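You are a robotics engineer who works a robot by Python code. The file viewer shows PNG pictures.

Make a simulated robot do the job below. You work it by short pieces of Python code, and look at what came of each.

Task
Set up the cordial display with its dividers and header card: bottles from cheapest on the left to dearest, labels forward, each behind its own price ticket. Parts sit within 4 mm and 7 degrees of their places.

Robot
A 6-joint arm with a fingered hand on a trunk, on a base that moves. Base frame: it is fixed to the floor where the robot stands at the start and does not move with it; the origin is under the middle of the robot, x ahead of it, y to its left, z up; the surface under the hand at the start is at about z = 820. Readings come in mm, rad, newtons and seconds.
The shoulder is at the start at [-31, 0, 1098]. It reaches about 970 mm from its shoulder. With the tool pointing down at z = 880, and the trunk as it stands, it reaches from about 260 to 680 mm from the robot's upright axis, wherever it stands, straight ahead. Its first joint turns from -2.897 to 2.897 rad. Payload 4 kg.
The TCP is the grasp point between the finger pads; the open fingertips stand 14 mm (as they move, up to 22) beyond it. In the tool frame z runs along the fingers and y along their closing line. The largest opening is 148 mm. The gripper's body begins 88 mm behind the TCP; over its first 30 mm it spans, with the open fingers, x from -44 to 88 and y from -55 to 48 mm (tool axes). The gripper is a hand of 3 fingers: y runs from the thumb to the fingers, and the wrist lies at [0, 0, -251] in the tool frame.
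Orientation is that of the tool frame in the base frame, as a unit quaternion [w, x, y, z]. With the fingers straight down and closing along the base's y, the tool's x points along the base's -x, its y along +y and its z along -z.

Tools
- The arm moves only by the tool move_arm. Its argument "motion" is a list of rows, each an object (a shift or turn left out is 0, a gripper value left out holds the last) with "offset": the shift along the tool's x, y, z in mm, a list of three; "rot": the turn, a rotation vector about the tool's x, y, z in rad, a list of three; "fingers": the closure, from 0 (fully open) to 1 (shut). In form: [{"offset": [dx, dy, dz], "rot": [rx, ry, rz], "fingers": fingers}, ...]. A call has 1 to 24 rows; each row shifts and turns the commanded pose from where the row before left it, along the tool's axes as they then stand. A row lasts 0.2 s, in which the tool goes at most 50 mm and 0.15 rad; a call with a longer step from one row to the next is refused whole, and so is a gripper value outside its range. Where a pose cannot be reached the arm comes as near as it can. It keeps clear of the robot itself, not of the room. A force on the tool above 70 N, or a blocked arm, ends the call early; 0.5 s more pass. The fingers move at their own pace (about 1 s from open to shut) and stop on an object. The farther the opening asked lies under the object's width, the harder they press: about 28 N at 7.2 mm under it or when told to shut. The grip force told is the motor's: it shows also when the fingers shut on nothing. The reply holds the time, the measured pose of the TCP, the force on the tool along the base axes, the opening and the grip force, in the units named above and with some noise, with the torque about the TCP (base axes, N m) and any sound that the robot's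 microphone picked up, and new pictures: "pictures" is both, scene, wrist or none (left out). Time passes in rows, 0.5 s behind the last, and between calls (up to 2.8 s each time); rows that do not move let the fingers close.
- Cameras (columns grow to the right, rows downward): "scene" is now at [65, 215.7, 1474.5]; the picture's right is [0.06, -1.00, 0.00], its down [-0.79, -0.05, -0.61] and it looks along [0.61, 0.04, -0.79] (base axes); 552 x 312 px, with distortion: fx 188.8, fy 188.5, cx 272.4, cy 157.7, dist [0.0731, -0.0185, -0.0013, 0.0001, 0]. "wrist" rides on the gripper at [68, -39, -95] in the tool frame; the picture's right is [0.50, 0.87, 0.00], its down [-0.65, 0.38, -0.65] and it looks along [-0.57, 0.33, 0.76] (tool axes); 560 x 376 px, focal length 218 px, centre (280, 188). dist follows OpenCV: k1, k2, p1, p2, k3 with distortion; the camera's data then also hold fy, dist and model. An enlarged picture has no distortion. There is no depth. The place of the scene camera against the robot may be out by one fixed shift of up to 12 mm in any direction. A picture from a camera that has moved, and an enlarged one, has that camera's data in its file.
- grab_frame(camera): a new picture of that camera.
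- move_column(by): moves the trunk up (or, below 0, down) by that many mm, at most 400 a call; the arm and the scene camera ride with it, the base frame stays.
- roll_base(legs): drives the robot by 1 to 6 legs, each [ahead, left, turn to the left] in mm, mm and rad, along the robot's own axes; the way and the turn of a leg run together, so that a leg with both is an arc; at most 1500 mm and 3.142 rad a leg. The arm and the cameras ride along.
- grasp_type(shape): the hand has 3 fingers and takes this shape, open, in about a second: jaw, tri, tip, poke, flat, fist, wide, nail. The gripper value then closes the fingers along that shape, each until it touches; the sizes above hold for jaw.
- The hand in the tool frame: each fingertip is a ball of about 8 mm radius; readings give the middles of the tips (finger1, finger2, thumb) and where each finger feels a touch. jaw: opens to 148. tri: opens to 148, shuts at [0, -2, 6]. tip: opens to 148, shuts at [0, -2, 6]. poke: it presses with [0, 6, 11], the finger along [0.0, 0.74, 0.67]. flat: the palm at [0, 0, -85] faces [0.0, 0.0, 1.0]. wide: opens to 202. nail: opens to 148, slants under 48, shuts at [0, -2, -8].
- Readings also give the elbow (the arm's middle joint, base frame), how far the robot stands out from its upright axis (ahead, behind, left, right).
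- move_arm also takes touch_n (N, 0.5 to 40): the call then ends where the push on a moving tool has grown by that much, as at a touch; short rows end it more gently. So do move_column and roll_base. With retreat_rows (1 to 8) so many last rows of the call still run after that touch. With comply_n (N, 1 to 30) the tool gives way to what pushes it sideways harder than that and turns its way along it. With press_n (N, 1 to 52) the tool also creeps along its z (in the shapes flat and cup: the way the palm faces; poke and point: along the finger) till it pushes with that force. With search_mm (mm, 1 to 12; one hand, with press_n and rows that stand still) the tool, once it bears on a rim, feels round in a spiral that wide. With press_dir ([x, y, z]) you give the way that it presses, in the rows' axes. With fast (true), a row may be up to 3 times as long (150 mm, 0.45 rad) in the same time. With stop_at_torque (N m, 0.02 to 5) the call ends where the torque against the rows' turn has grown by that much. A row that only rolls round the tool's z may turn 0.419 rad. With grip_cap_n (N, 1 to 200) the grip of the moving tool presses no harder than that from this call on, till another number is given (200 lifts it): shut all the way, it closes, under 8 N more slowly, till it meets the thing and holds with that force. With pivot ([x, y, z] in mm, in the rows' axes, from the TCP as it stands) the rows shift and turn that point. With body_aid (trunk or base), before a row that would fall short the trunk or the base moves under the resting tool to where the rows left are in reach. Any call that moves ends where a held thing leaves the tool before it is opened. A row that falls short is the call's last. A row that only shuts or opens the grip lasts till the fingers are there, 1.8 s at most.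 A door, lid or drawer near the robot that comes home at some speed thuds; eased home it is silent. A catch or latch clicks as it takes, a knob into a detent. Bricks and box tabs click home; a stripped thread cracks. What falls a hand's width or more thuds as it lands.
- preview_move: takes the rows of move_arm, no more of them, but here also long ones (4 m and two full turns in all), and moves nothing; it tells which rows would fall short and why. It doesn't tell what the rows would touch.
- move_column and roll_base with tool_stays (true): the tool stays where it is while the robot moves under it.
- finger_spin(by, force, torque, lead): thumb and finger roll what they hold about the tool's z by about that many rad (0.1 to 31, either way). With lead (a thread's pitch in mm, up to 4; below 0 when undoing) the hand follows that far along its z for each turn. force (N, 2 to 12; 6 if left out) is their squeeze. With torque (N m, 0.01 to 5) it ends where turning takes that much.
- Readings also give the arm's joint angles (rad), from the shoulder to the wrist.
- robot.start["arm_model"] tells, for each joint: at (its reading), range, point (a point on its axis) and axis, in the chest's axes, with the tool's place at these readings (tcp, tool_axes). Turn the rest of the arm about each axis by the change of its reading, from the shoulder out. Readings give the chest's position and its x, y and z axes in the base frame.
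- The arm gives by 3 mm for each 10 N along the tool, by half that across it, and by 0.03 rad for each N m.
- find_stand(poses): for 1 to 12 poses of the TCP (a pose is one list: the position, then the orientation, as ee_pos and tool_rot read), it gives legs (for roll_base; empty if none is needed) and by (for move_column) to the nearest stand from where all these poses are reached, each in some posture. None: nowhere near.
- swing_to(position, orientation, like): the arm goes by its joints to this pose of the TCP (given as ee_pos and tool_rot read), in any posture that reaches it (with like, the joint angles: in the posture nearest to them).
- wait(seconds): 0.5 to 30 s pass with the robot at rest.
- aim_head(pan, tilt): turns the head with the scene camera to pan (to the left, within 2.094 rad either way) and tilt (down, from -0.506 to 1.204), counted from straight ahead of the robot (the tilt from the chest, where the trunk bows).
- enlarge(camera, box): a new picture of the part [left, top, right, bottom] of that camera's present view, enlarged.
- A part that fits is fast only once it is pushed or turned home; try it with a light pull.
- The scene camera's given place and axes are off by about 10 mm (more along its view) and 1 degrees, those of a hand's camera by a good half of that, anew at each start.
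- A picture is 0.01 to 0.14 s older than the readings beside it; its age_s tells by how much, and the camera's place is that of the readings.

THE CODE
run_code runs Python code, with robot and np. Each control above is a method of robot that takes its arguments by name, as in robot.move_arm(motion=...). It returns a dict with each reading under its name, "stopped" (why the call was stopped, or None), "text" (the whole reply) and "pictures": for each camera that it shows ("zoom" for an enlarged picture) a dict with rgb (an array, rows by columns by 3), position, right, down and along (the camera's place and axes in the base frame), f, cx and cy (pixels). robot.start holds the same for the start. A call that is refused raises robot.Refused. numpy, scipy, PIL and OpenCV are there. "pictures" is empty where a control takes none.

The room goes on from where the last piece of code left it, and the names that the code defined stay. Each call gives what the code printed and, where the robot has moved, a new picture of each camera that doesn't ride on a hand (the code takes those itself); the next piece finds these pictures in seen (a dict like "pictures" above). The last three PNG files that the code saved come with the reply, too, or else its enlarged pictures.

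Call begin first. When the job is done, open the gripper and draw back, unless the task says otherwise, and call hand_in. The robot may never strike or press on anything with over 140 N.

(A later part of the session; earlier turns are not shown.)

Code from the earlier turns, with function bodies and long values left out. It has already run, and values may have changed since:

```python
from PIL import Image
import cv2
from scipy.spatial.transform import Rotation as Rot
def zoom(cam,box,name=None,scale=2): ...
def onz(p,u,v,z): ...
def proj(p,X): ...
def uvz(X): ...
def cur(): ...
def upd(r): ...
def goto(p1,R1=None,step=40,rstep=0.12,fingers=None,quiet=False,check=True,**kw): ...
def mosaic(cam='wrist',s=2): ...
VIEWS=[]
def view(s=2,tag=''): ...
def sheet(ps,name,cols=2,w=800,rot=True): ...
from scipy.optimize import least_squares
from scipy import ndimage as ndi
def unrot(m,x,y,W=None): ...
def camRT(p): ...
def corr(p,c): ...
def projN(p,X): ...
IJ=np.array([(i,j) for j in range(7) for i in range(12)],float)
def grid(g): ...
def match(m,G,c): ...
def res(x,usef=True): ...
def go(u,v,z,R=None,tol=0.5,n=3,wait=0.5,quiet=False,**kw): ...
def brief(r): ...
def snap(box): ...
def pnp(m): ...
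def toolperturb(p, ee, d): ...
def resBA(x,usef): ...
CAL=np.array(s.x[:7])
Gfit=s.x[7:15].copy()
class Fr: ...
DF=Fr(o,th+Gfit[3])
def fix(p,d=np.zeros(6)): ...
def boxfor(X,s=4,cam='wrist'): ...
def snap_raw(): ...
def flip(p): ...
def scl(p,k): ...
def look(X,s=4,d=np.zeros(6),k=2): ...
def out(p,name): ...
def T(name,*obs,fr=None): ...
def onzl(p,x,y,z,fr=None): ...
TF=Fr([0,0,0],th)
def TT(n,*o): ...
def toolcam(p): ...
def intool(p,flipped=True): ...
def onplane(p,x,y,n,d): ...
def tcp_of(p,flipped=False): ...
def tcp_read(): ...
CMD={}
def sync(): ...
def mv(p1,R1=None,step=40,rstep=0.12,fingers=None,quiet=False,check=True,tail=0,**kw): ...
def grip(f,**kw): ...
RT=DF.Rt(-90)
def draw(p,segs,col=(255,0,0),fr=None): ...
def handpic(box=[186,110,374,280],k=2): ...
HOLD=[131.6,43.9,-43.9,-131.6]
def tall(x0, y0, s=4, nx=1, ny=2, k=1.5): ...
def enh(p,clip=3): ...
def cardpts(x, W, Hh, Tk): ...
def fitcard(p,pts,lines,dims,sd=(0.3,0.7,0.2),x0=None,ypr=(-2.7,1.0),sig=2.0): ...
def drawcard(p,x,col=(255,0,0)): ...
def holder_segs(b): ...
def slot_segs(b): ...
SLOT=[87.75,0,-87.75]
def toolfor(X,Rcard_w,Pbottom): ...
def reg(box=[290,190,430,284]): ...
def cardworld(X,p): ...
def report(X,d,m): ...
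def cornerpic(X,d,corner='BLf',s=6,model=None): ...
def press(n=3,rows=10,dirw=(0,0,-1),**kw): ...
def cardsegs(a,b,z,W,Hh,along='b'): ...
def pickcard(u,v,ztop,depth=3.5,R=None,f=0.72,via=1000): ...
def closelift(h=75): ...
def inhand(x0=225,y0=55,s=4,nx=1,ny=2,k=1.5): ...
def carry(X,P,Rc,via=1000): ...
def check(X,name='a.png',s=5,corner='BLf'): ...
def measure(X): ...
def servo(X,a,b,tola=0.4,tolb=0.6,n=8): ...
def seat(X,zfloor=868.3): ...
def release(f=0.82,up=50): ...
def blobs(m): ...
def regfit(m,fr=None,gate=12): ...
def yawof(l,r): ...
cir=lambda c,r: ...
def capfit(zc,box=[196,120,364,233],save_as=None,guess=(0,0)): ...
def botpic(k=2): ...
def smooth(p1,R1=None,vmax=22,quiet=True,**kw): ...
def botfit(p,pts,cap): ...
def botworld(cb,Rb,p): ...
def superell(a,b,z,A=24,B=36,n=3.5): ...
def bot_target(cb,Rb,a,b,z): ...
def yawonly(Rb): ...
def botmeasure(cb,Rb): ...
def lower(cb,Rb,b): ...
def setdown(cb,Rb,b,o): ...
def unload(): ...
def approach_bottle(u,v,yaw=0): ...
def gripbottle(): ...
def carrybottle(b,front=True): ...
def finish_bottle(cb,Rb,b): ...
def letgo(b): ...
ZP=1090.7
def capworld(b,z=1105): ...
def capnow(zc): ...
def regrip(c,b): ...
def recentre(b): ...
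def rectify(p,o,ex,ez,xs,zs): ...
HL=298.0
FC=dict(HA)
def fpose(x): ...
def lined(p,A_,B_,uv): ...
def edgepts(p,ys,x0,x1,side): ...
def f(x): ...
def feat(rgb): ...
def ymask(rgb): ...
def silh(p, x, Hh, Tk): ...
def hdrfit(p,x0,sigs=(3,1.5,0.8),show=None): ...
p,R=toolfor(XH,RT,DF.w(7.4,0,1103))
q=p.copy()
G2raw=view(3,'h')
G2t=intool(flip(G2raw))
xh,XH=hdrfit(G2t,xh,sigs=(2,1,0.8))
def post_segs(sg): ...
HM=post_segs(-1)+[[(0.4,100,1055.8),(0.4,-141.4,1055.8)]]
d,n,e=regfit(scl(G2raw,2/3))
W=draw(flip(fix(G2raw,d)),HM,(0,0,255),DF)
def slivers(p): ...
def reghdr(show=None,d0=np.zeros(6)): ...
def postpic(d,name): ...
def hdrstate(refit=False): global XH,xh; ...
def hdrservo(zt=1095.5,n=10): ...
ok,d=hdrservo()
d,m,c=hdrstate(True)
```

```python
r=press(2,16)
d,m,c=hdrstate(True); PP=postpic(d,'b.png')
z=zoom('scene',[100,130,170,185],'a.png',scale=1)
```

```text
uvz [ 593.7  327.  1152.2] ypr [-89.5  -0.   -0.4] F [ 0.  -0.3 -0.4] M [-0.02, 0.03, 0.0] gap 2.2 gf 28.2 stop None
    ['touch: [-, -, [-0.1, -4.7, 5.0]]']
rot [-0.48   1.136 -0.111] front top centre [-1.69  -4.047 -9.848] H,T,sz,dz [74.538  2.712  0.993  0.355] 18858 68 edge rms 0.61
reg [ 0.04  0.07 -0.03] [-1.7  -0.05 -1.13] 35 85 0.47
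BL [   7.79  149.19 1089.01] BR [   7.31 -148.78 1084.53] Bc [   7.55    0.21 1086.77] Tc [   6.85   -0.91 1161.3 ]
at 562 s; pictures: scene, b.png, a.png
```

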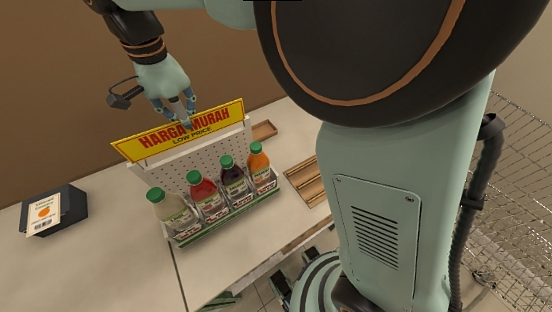

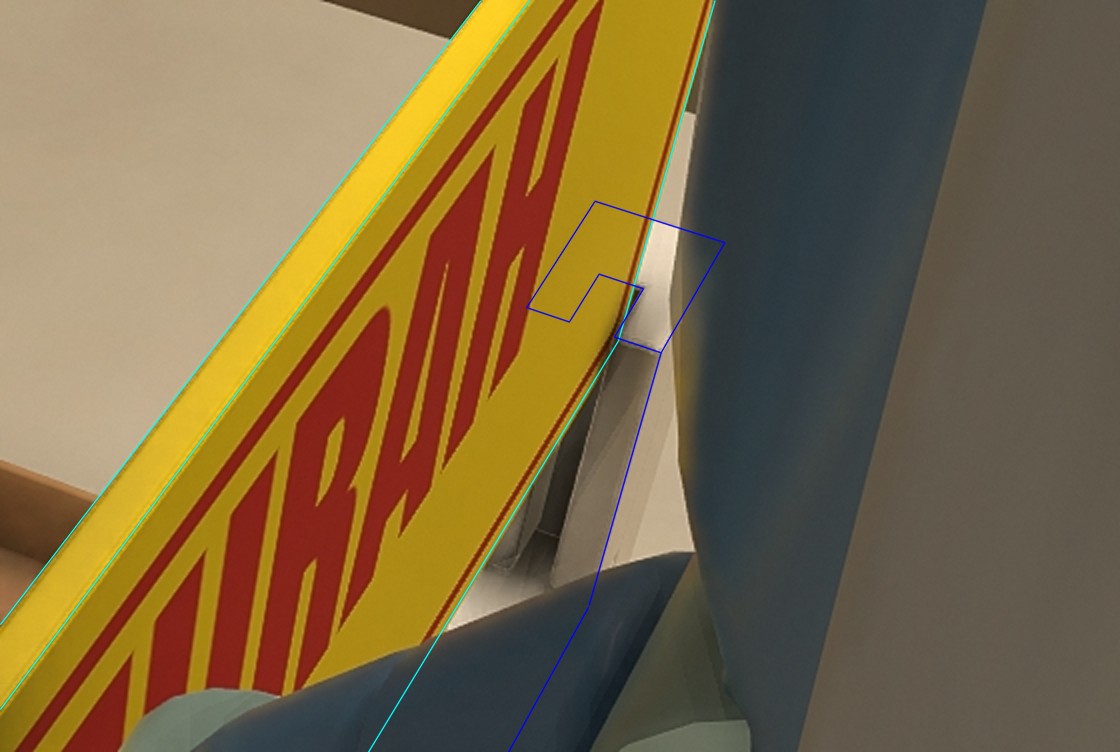

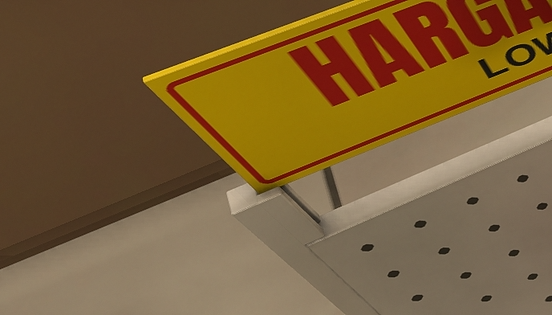

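```python
def szoom(box,name,k=2,crop=None):
    p=robot.enlarge(camera='scene',box=box)['pictures']['zoom']; p=scl(dict(p),k); out(enh(p,2),name); return p
S1=szoom([118,152,158,174.6],'a.png')
print(S1['f'],S1['position'],DF.l(S1['position']))
print(proj(S1,DF.w(5.1,149.9,ZP)),proj(S1,DF.w(9.7,149.9,ZP)),proj(S1,DF.w(0.4,161,ZP)),proj(S1,DF.w(0.4,141.4,ZP)),proj(S1,DF.w(5.1,141.4,ZP)),proj(S1,DF.w(14.1,161,ZP)))
```

```text
5376.8 [  59.8  386.3 1471.1] [-390.1   18.  1471.1]
[503.2 244.6] [492.9 207.7] [375.  340.8] [618.6 239. ] [607.6 201.3] [346.2 229. ]
at 562 s; pictures: a.png
```

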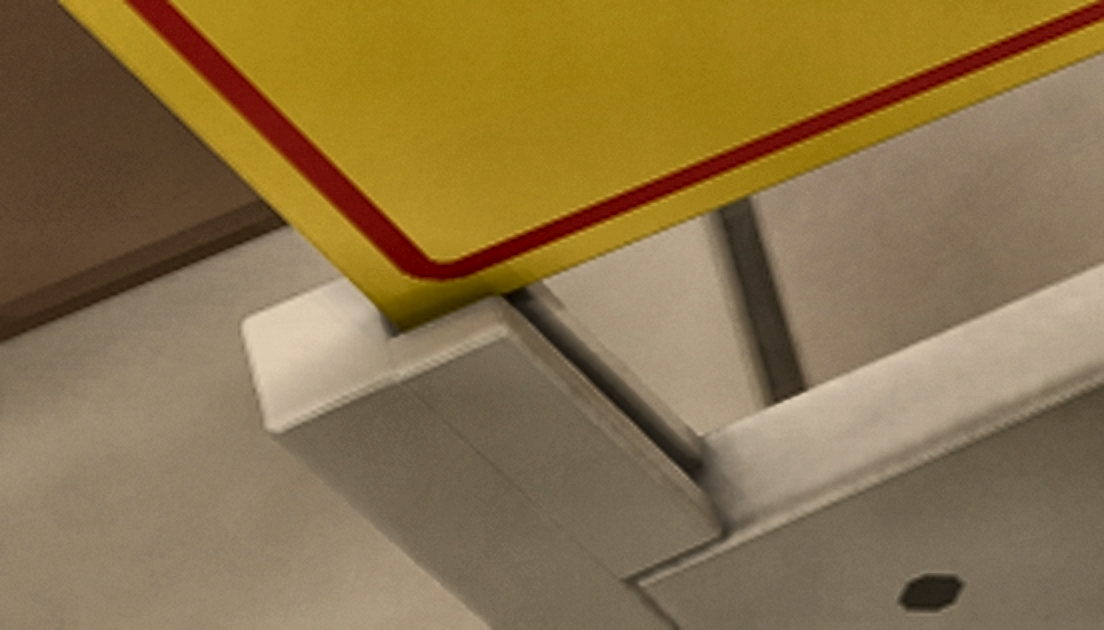

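```python
r=press(2,4)
d,m,c=hdrstate(True)
S2=szoom([118,152,158,174.6],'a.png')
```

```text
uvz [ 593.4  326.8 1150.7] ypr [-89.5  -0.1  -0.3] F [ 0.4 -2.3  0.8] M [0.01, 0.01, -0.04] gap 2.2 gf 27.6 stop None
    ['touch: [-, -, [0.0, -4.3, 4.5]]']
rot [-0.549  1.735 -0.038] front top centre [-1.979 -4.066 -9.915] H,T,sz,dz [74.584  2.719  0.995  0.348] 18694 67 edge rms 0.61
reg [ 0.   -0.   -0.04] [ 0.18  0.6  -0.32] 35 89 0.47
BL [   7.77  149.24 1089.15] BR [   7.   -148.66 1081.49] Bc [   7.39    0.29 1085.32] Tc [   6.57   -1.63 1159.87]
at 563 s; pictures: scene, a.png
```

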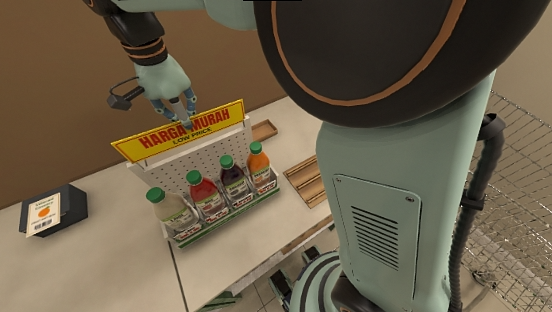

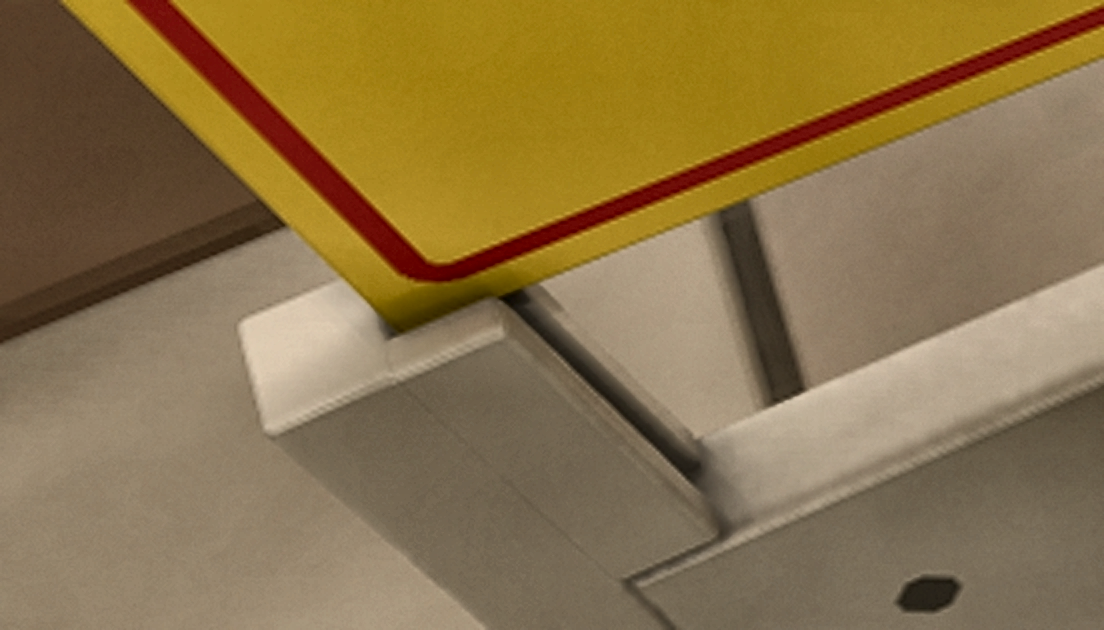

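```python
def hdr_level(c,db,dz=0,frac=1.0):
    tilt=(c['BL'][2]-c['BR'][2])/HL*frac
    low='BR' if tilt>0 else 'BL'
    piv=DF.w(c[low]); dR=Rot.from_rotvec(DF.R@np.array([-tilt,0,0])).as_matrix()
    return mv(piv+dR@(CMD['p']-piv)+DF.R@np.array([0,db,dz]),dR@CMD['R'],step=1.0,rstep=0.006,check=False,tail=3)
t,R=tcp_of(fix(m,d)); print('vis-cmd',DF.R.T@(t-CMD['p']))
r=mv(CMD['p']+DF.R@np.array([0,-1.0,0]),check=False,tail=3)
d,m,c=hdrstate(True)
```

```text
vis-cmd [ 0.3  0.1 -0.5]
uvz [ 594.3  326.2 1150.7] ypr [-89.5  -0.   -0.4] F [-0.1 -0.1 -0.2] M [-0.03, -0.02, 0.02] gap 2.2 gf 28.2 stop None
    ['touch: [-, -, [0.4, -4.3, 5.0]]']
    read-cmd [0.7 0.9 0.2]
rot [-0.393  0.585 -0.161] front top centre [-1.463 -4.021 -9.814] H,T,sz,dz [74.582  2.73   0.994  0.357] 18854 68 edge rms 0.62
reg [0. 0. 0.] [-0.  0.  0.] 35 90 0.62
BL [   7.71  147.99 1086.18] BR [   7.71 -150.01 1084.54] Bc [   7.71   -1.01 1085.36] Tc [   7.2    -1.42 1159.94]
at 564 s; pictures: scene, 1481_zoom.png, 1482_zoom.png, 1483_zoom.png
```

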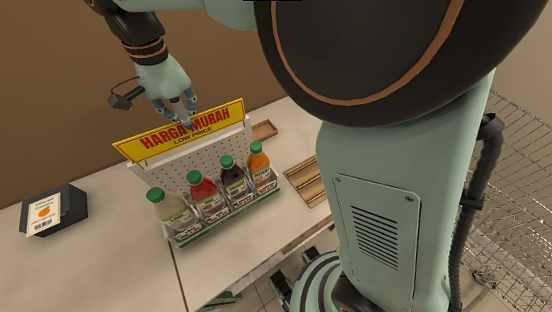

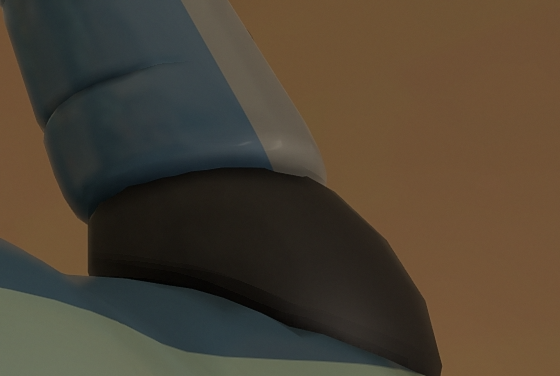

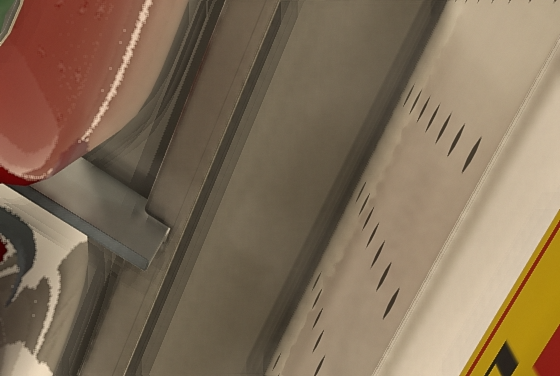

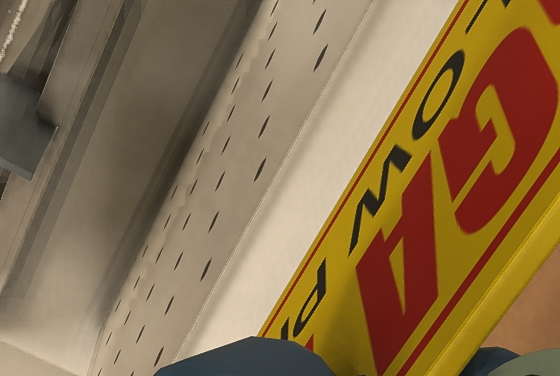

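```python
for i in range(4):
    r=press(2,10)
    d,m,c=hdrstate(True)
    F=uvz(np.array(r['mean force']))
    if abs(c['BL'][2]-c['BR'][2])>4 or np.abs(F[:2]).max()>1.2 or F[2]>1.2: break
S2=szoom([100,95,260,185],'a.png')
```

```text
uvz [ 594.2  326.3 1143.3] ypr [-89.5  -0.   -0.4] F [-0.  -0.2 -0.6] M [-0.01, 0.01, -0.02] gap 2.2 gf 27.6 stop None
    ['touch: [-, -, [0.0, -4.0, 4.9]]']
rot [-0.402  0.547 -0.18 ] front top centre [-1.46  -4.037 -9.851] H,T,sz,dz [74.621  2.727  0.995  0.351] 18788 65 edge rms 0.64
reg [-0.06  0.03  0.03] [-1.08  0.33 -0.89] 33 80 0.5
BL [   7.77  147.89 1078.38] BR [   7.62 -150.11 1077.02] Bc [   7.7    -1.11 1077.7 ] Tc [   7.11   -1.45 1152.32]
uvz [ 595.1  325.3 1135.4] ypr [-89.5  -0.   -0.4] F [-0.1  0.  -0.3] M [0.02, -0.01, -0.02] gap 2.2 gf 27.9 stop None
    ['touch: [-, -, [0.2, -3.9, 4.9]]']
rot [-0.29   0.509 -0.232] front top centre [-1.46  -4.007 -9.845] H,T,sz,dz [74.571  2.73   0.994  0.362] 18924 66 edge rms 0.62
reg [ 0.05  0.01 -0.04] [-1.18  0.28 -0.63] 33 85 0.51
BL [   7.77  147.91 1071.23] BR [   7.95 -150.09 1070.14] Bc [   7.86   -1.09 1070.69] Tc [   7.44   -1.37 1145.26]
uvz [ 594.6  326.5 1129.4] ypr [-89.5  -0.1  -0.3] F [-0.1  0.2 -0.4] M [-0.01, 0.0, 0.01] gap 2.2 gf 28.0 stop None
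    ['touch: [-, -, [-0.1, -4.5, 5.2]]']
rot [-0.326  0.548 -0.244] front top centre [-1.49  -4.03  -9.881] H,T,sz,dz [74.594  2.73   0.994  0.358] 18776 67 edge rms 0.56
reg [0.04 0.01 0.07] [-0.76  0.38 -1.5 ] 32 84 0.51
BL [   7.75  147.98 1064.26] BR [   7.89 -150.01 1063.03] Bc [   7.82   -1.01 1063.64] Tc [   7.32   -1.32 1138.23]
uvz [ 594.   326.3 1121.5] ypr [-89.5  -0.   -0.4] F [ 0.   0.4 -0.3] M [0.05, 0.0, 0.0] gap 2.2 gf 27.8 stop None
    ['touch: [-, -, [0.4, -4.2, 5.4]]']
rot [-0.359  0.45  -0.166] front top centre [-1.38  -4.077 -9.932] H,T,sz,dz [74.712  2.727  0.994  0.338] 18536 66 edge rms 0.5
reg [-0.01  0.05 -0.02] [-1.1   0.37 -0.54] 31 80 0.54
BL [   7.67  147.91 1057.01] BR [   7.43 -150.09 1056.22] Bc [   7.55   -1.09 1056.61] Tc [   7.03   -1.29 1131.32]
at 573 s; pictures: scene, a.png
```

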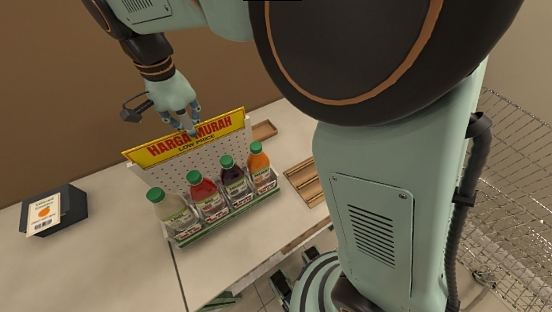

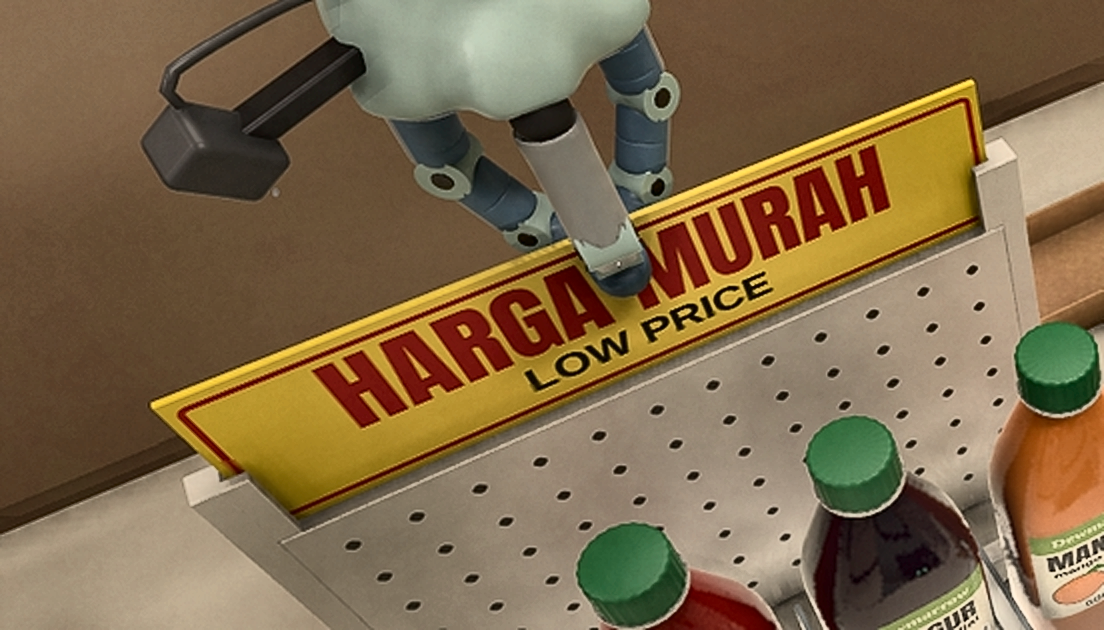

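```python
r=press(3,8)
if r['mean force'][2]<2: r=press(3,6)
d,m,c=hdrstate(True)
assert r['mean force'][2]>1.5
grip(0.8)
mv(CMD['p']+[0,0,60],step=10)
mv(DF.w(-200,0,1185),DF.Rt(-30),fingers=0.0,step=25)
mv(DF.w(-215,0,1120),DF.Rt(-30,-5),step=25)
m=view(3,'f'); VIEWS.pop(); d,n,e=regfit(scl(m,2/3)); print(d[3:],n,e); F1=flip(fix(m,d)); out(F1,'a.png')
```

```text
uvz [ 593.9  326.3 1121.2] ypr [-89.5  -0.1  -0.3] F [0.  0.6 2.3] M [0.01, -0.05, 0.03] gap 2.2 gf 27.7 stop None
    ['touch: [-, -, [0.2, -3.6, 4.6]]']
rot [-0.356  0.395 -0.167] front top centre [ -1.404  -4.07  -10.028] H,T,sz,dz [74.679  2.727  0.995  0.344] 18606 66 edge rms 0.52
reg [-0.01  0.05 -0.02] [-1.05  0.35 -0.54] 31 80 0.53
BL [   7.66  147.89 1056.73] BR [   7.42 -150.11 1056.2 ] Bc [   7.54   -1.11 1056.46] Tc [   6.97   -1.25 1131.14]
uvz [ 594.4  326.  1119.2] ypr [-89.5  -0.   -0.4] F [-0.1 -0.   1.2] M [0.01, 0.02, 0.01] gap 30.5 gf 0.1 stop None
    tips [[19.0, 11.2, 4.7], [-18.9, 10.4, 5.7], [0.0, -24.1, 6.3]]
uvz [ 595.2  326.3 1180.3] ypr [-89.5  -0.1  -0.3] F [-0.5 -0.1  0.5] M [-0.02, -0.05, -0.03] gap 30.7 gf 0.0 stop None
    read-cmd [ 0.6  0.2 -1.1]
uvz [ 385.3  324.5 1183.9] ypr [-29.5   0.   -0.1] F [-1.  -0.1  0.1] M [0.02, -0.03, -0.02] gap 147.5 gf 0.0 stop None
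    read-cmd [ 0.7  0.9 -1.1]
uvz [ 369.6  322.7 1118.7] ypr [-29.5  -4.8   0. ] F [0.1 0.1 0.1] M [-0.01, -0.02, -0.01] gap 147.5 gf 0.0 stop None
    read-cmd [ 0.1 -0.7 -1.3]
[-1.2 -0.1  0.6] 35 0.12182164681225884
at 581 s; pictures: scene, a.png
```

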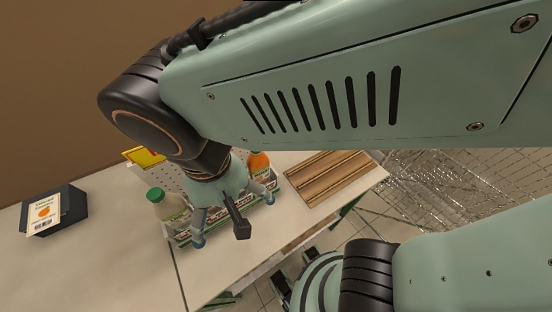

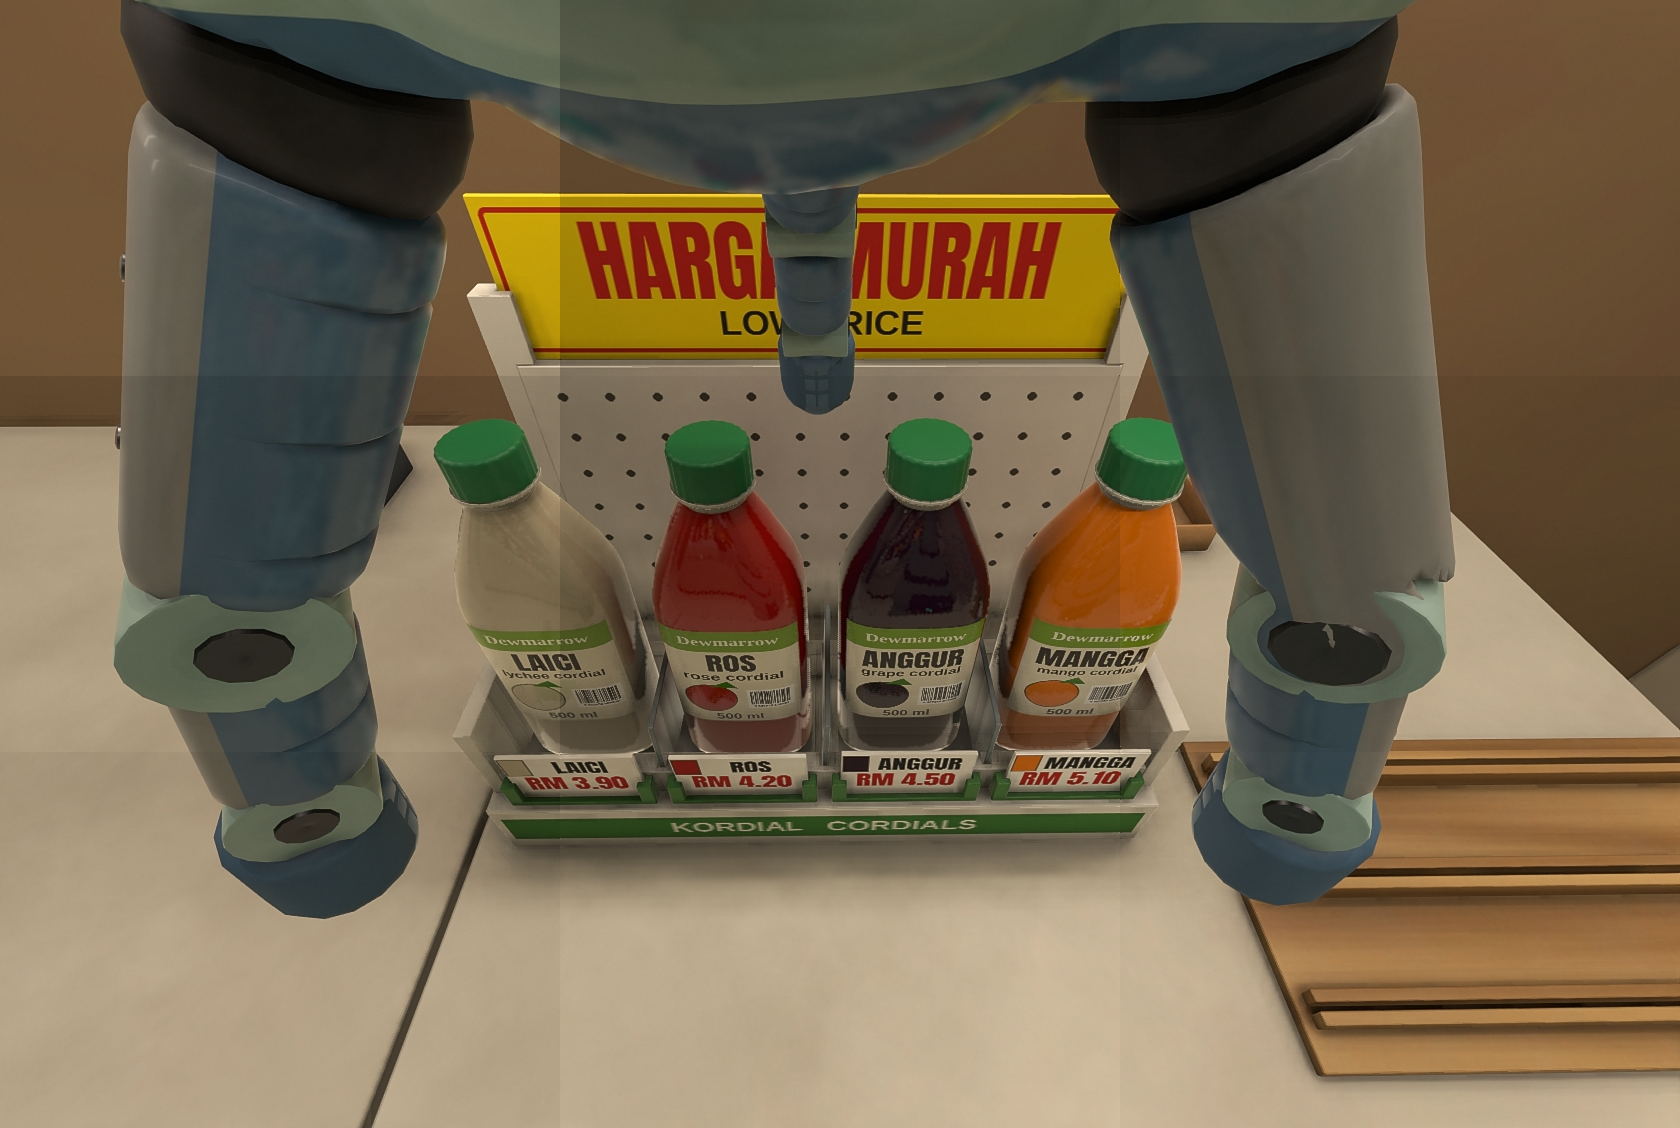

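```python
mv(DF.w(-215,0,1150),DF.Rt(-30),quiet=True)
mv(DF.w(-110,0,1150),DF.Rt(-30,8),step=25)
m=view(2,'f'); VIEWS.pop(); d,n,e=regfit(m); print(d[3:],n,e)
raw=fix(snap_raw(),d); c0=proj(raw,DF.w(-110,0,905)); print(c0)
big=tall(c0[0]-112,max(0,c0[1]-37),5,2,1); F2=flip(fix(big,d))
As=np.arange(-35,-150,-0.25); Bs=np.arange(185,-185,-0.25)
def ortho(p,z):
    return rectify(p,DF.w(0,0,z),DF.R[:,1],DF.R[:,0],Bs,As)
O=ortho(F2,913.0)
for b in HOLD:
    cv2.rectangle(O,(int((185-b-34.6)*4),int((-35+128.9)*4)),(int((185-b+34.6)*4),int((-35+131.3)*4)),(255,0,0),1)
O2=ortho(F2,927.0)
for b in SLOT:
    cv2.rectangle(O2,(int((185-b-1.25)*4),int((-35+43)*4)),(int((185-b+1.25)*4),int((-35+123.9)*4)),(255,0,0),1)
Image.fromarray(np.vstack([O[280:],O2])).save('a.png')
```

```text
uvz [ 474.9  325.1 1148.5] ypr [-29.5   8.1  -0.2] F [-0.2  0.5 -0.1] M [-0.01, 0.01, -0.01] gap 147.5 gf 0.1 stop None
    read-cmd [ 0.3  0.5 -1.5]
[0.6 0.5 0.2] 70 0.13994704616784504
[285.4  96.7]
at 583 s; pictures: scene, a.png
```

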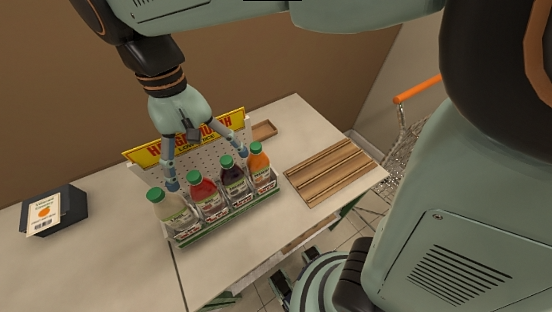

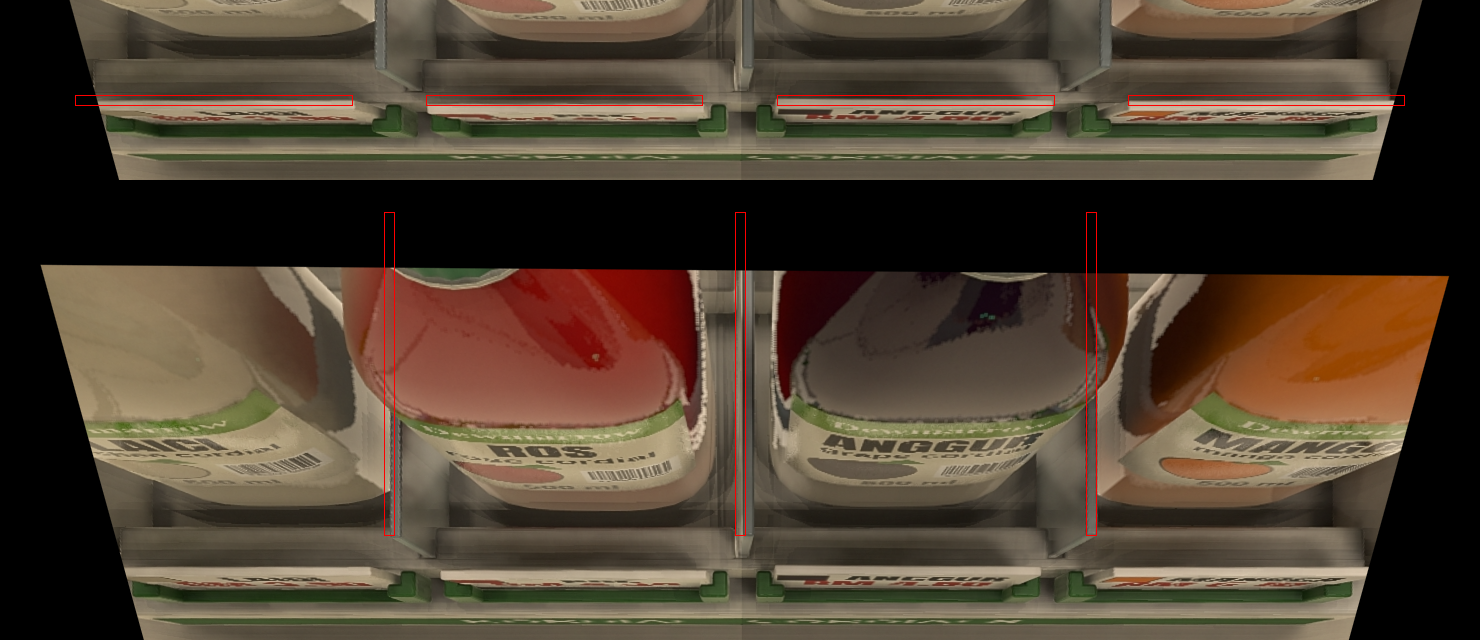

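```python
mv(DF.w(-190,0,1200),DF.Rt(-30),quiet=True)
mv(TF.w(380,-60,1230),DF.Rt(-30))
r=robot.aim_head(pan=-0.15,tilt=0.85); upd(r); print(r['head pan, tilt'])
r=upd(robot.wait(seconds=3)); brief(r)
p=robot.grab_frame(camera='scene')['pictures']['scene']
c0=proj(p,DF.w(-60,0,980)); print(c0)
z=zoom('scene',[float(c0[0]-125),float(c0[1]-75),float(c0[0]+125),float(c0[1]+66)],'a.png')
print('carton FR top',TF.l(onz(FC,487,272,850)),'(was 701,-5.5)')
```

```text
Traceback (most recent call last):
  File "code101", line 3, in <module>
    mv(TF.w(380,-60,1230),DF.Rt(-30))
    ~~^^^^^^^^^^^^^^^^^^^^^^^^^^^^^^^
  File "code28", line 16, in mv
    sync(); raise RuntimeError(t)
            ^^^^^^^^^^^^^^^^^^^^^
RuntimeError: would fall short: row 7, 8, 9, 10 (row 7: the arm would meet the robot's body; short by 7.0 mm and 0.0 rad; another posture of the arm reaches the last pose; with body_aid the robot looks for a place from which the rows are in reach)
fingertips at the last pose, as now bent (base frame): [[310.0, 131.0, 1223.0], [451.0, 110.0, 1224.0], [363.0, -1.0, 1224.0]]
at 584 s; pictures: scene
```

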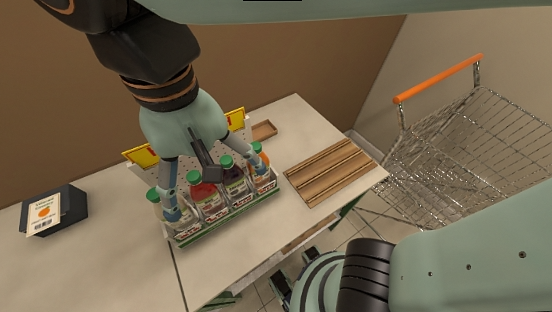

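```python
mv(TF.w(460,150,1215),DF.Rt(-30),quiet=True)
mv(TF.w(460,-90,1215),DF.Rt(-30))
r=robot.aim_head(pan=-0.15,tilt=0.85); upd(r); print(r['head pan, tilt'])
r=upd(robot.wait(seconds=3)); brief(r)
p=robot.grab_frame(camera='scene')['pictures']['scene']
c0=proj(p,DF.w(-60,0,980)); print(c0)
z=zoom('scene',[float(c0[0]-125),float(c0[1]-75),float(c0[0]+125),float(c0[1]+66)],'a.png')
```

```text
uvz [ 463.   -89.9 1213.2] ypr [-29.5   0.   -0. ] F [-0.6 -0.1  0.2] M [0.01, 0.04, 0.01] gap 147.5 gf 0.0 stop None
    read-cmd [ 3.   0.1 -1.8]
[-0.152, 0.852]
uvz [ 463.2  -89.8 1213.3] ypr [-29.5  -0.1  -0. ] F [-0.1 -0.  -0.1] M [-0.01, 0.01, 0.01] gap 147.5 gf 0.1 stop None
[271.1 188. ]
at 592 s; pictures: scene, a.png
```

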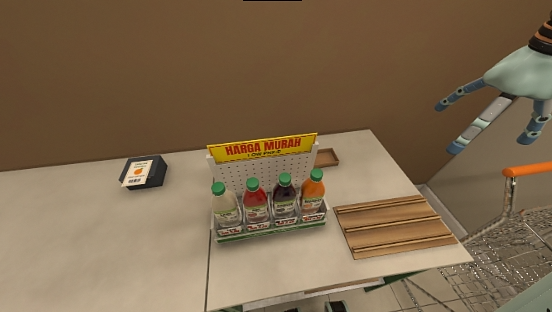

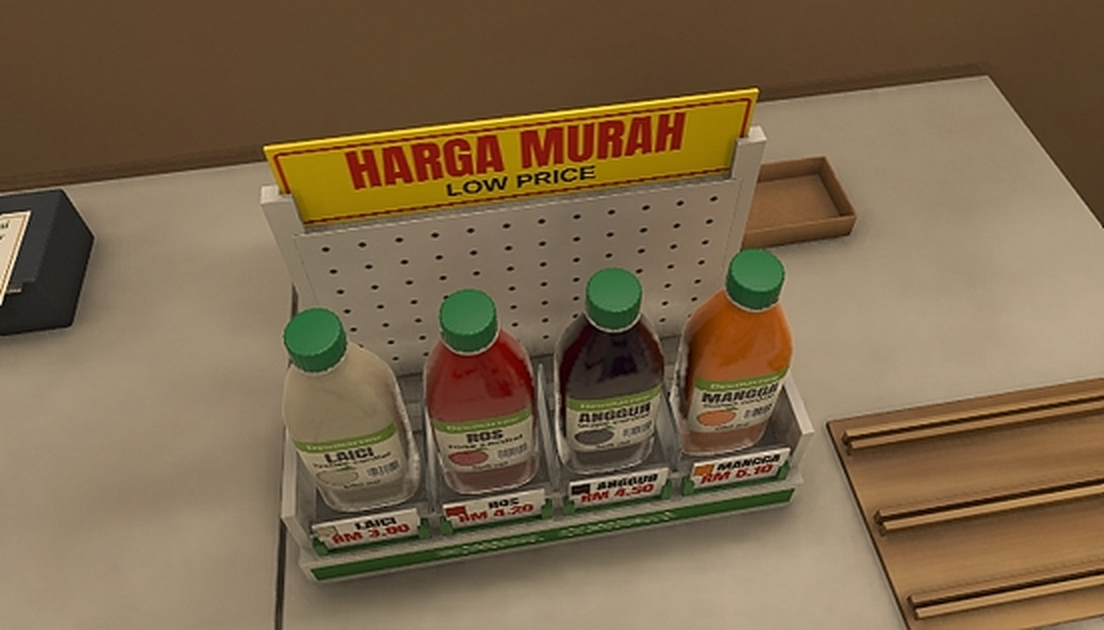

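Request:
hand_in()

```text
Handed in.
```

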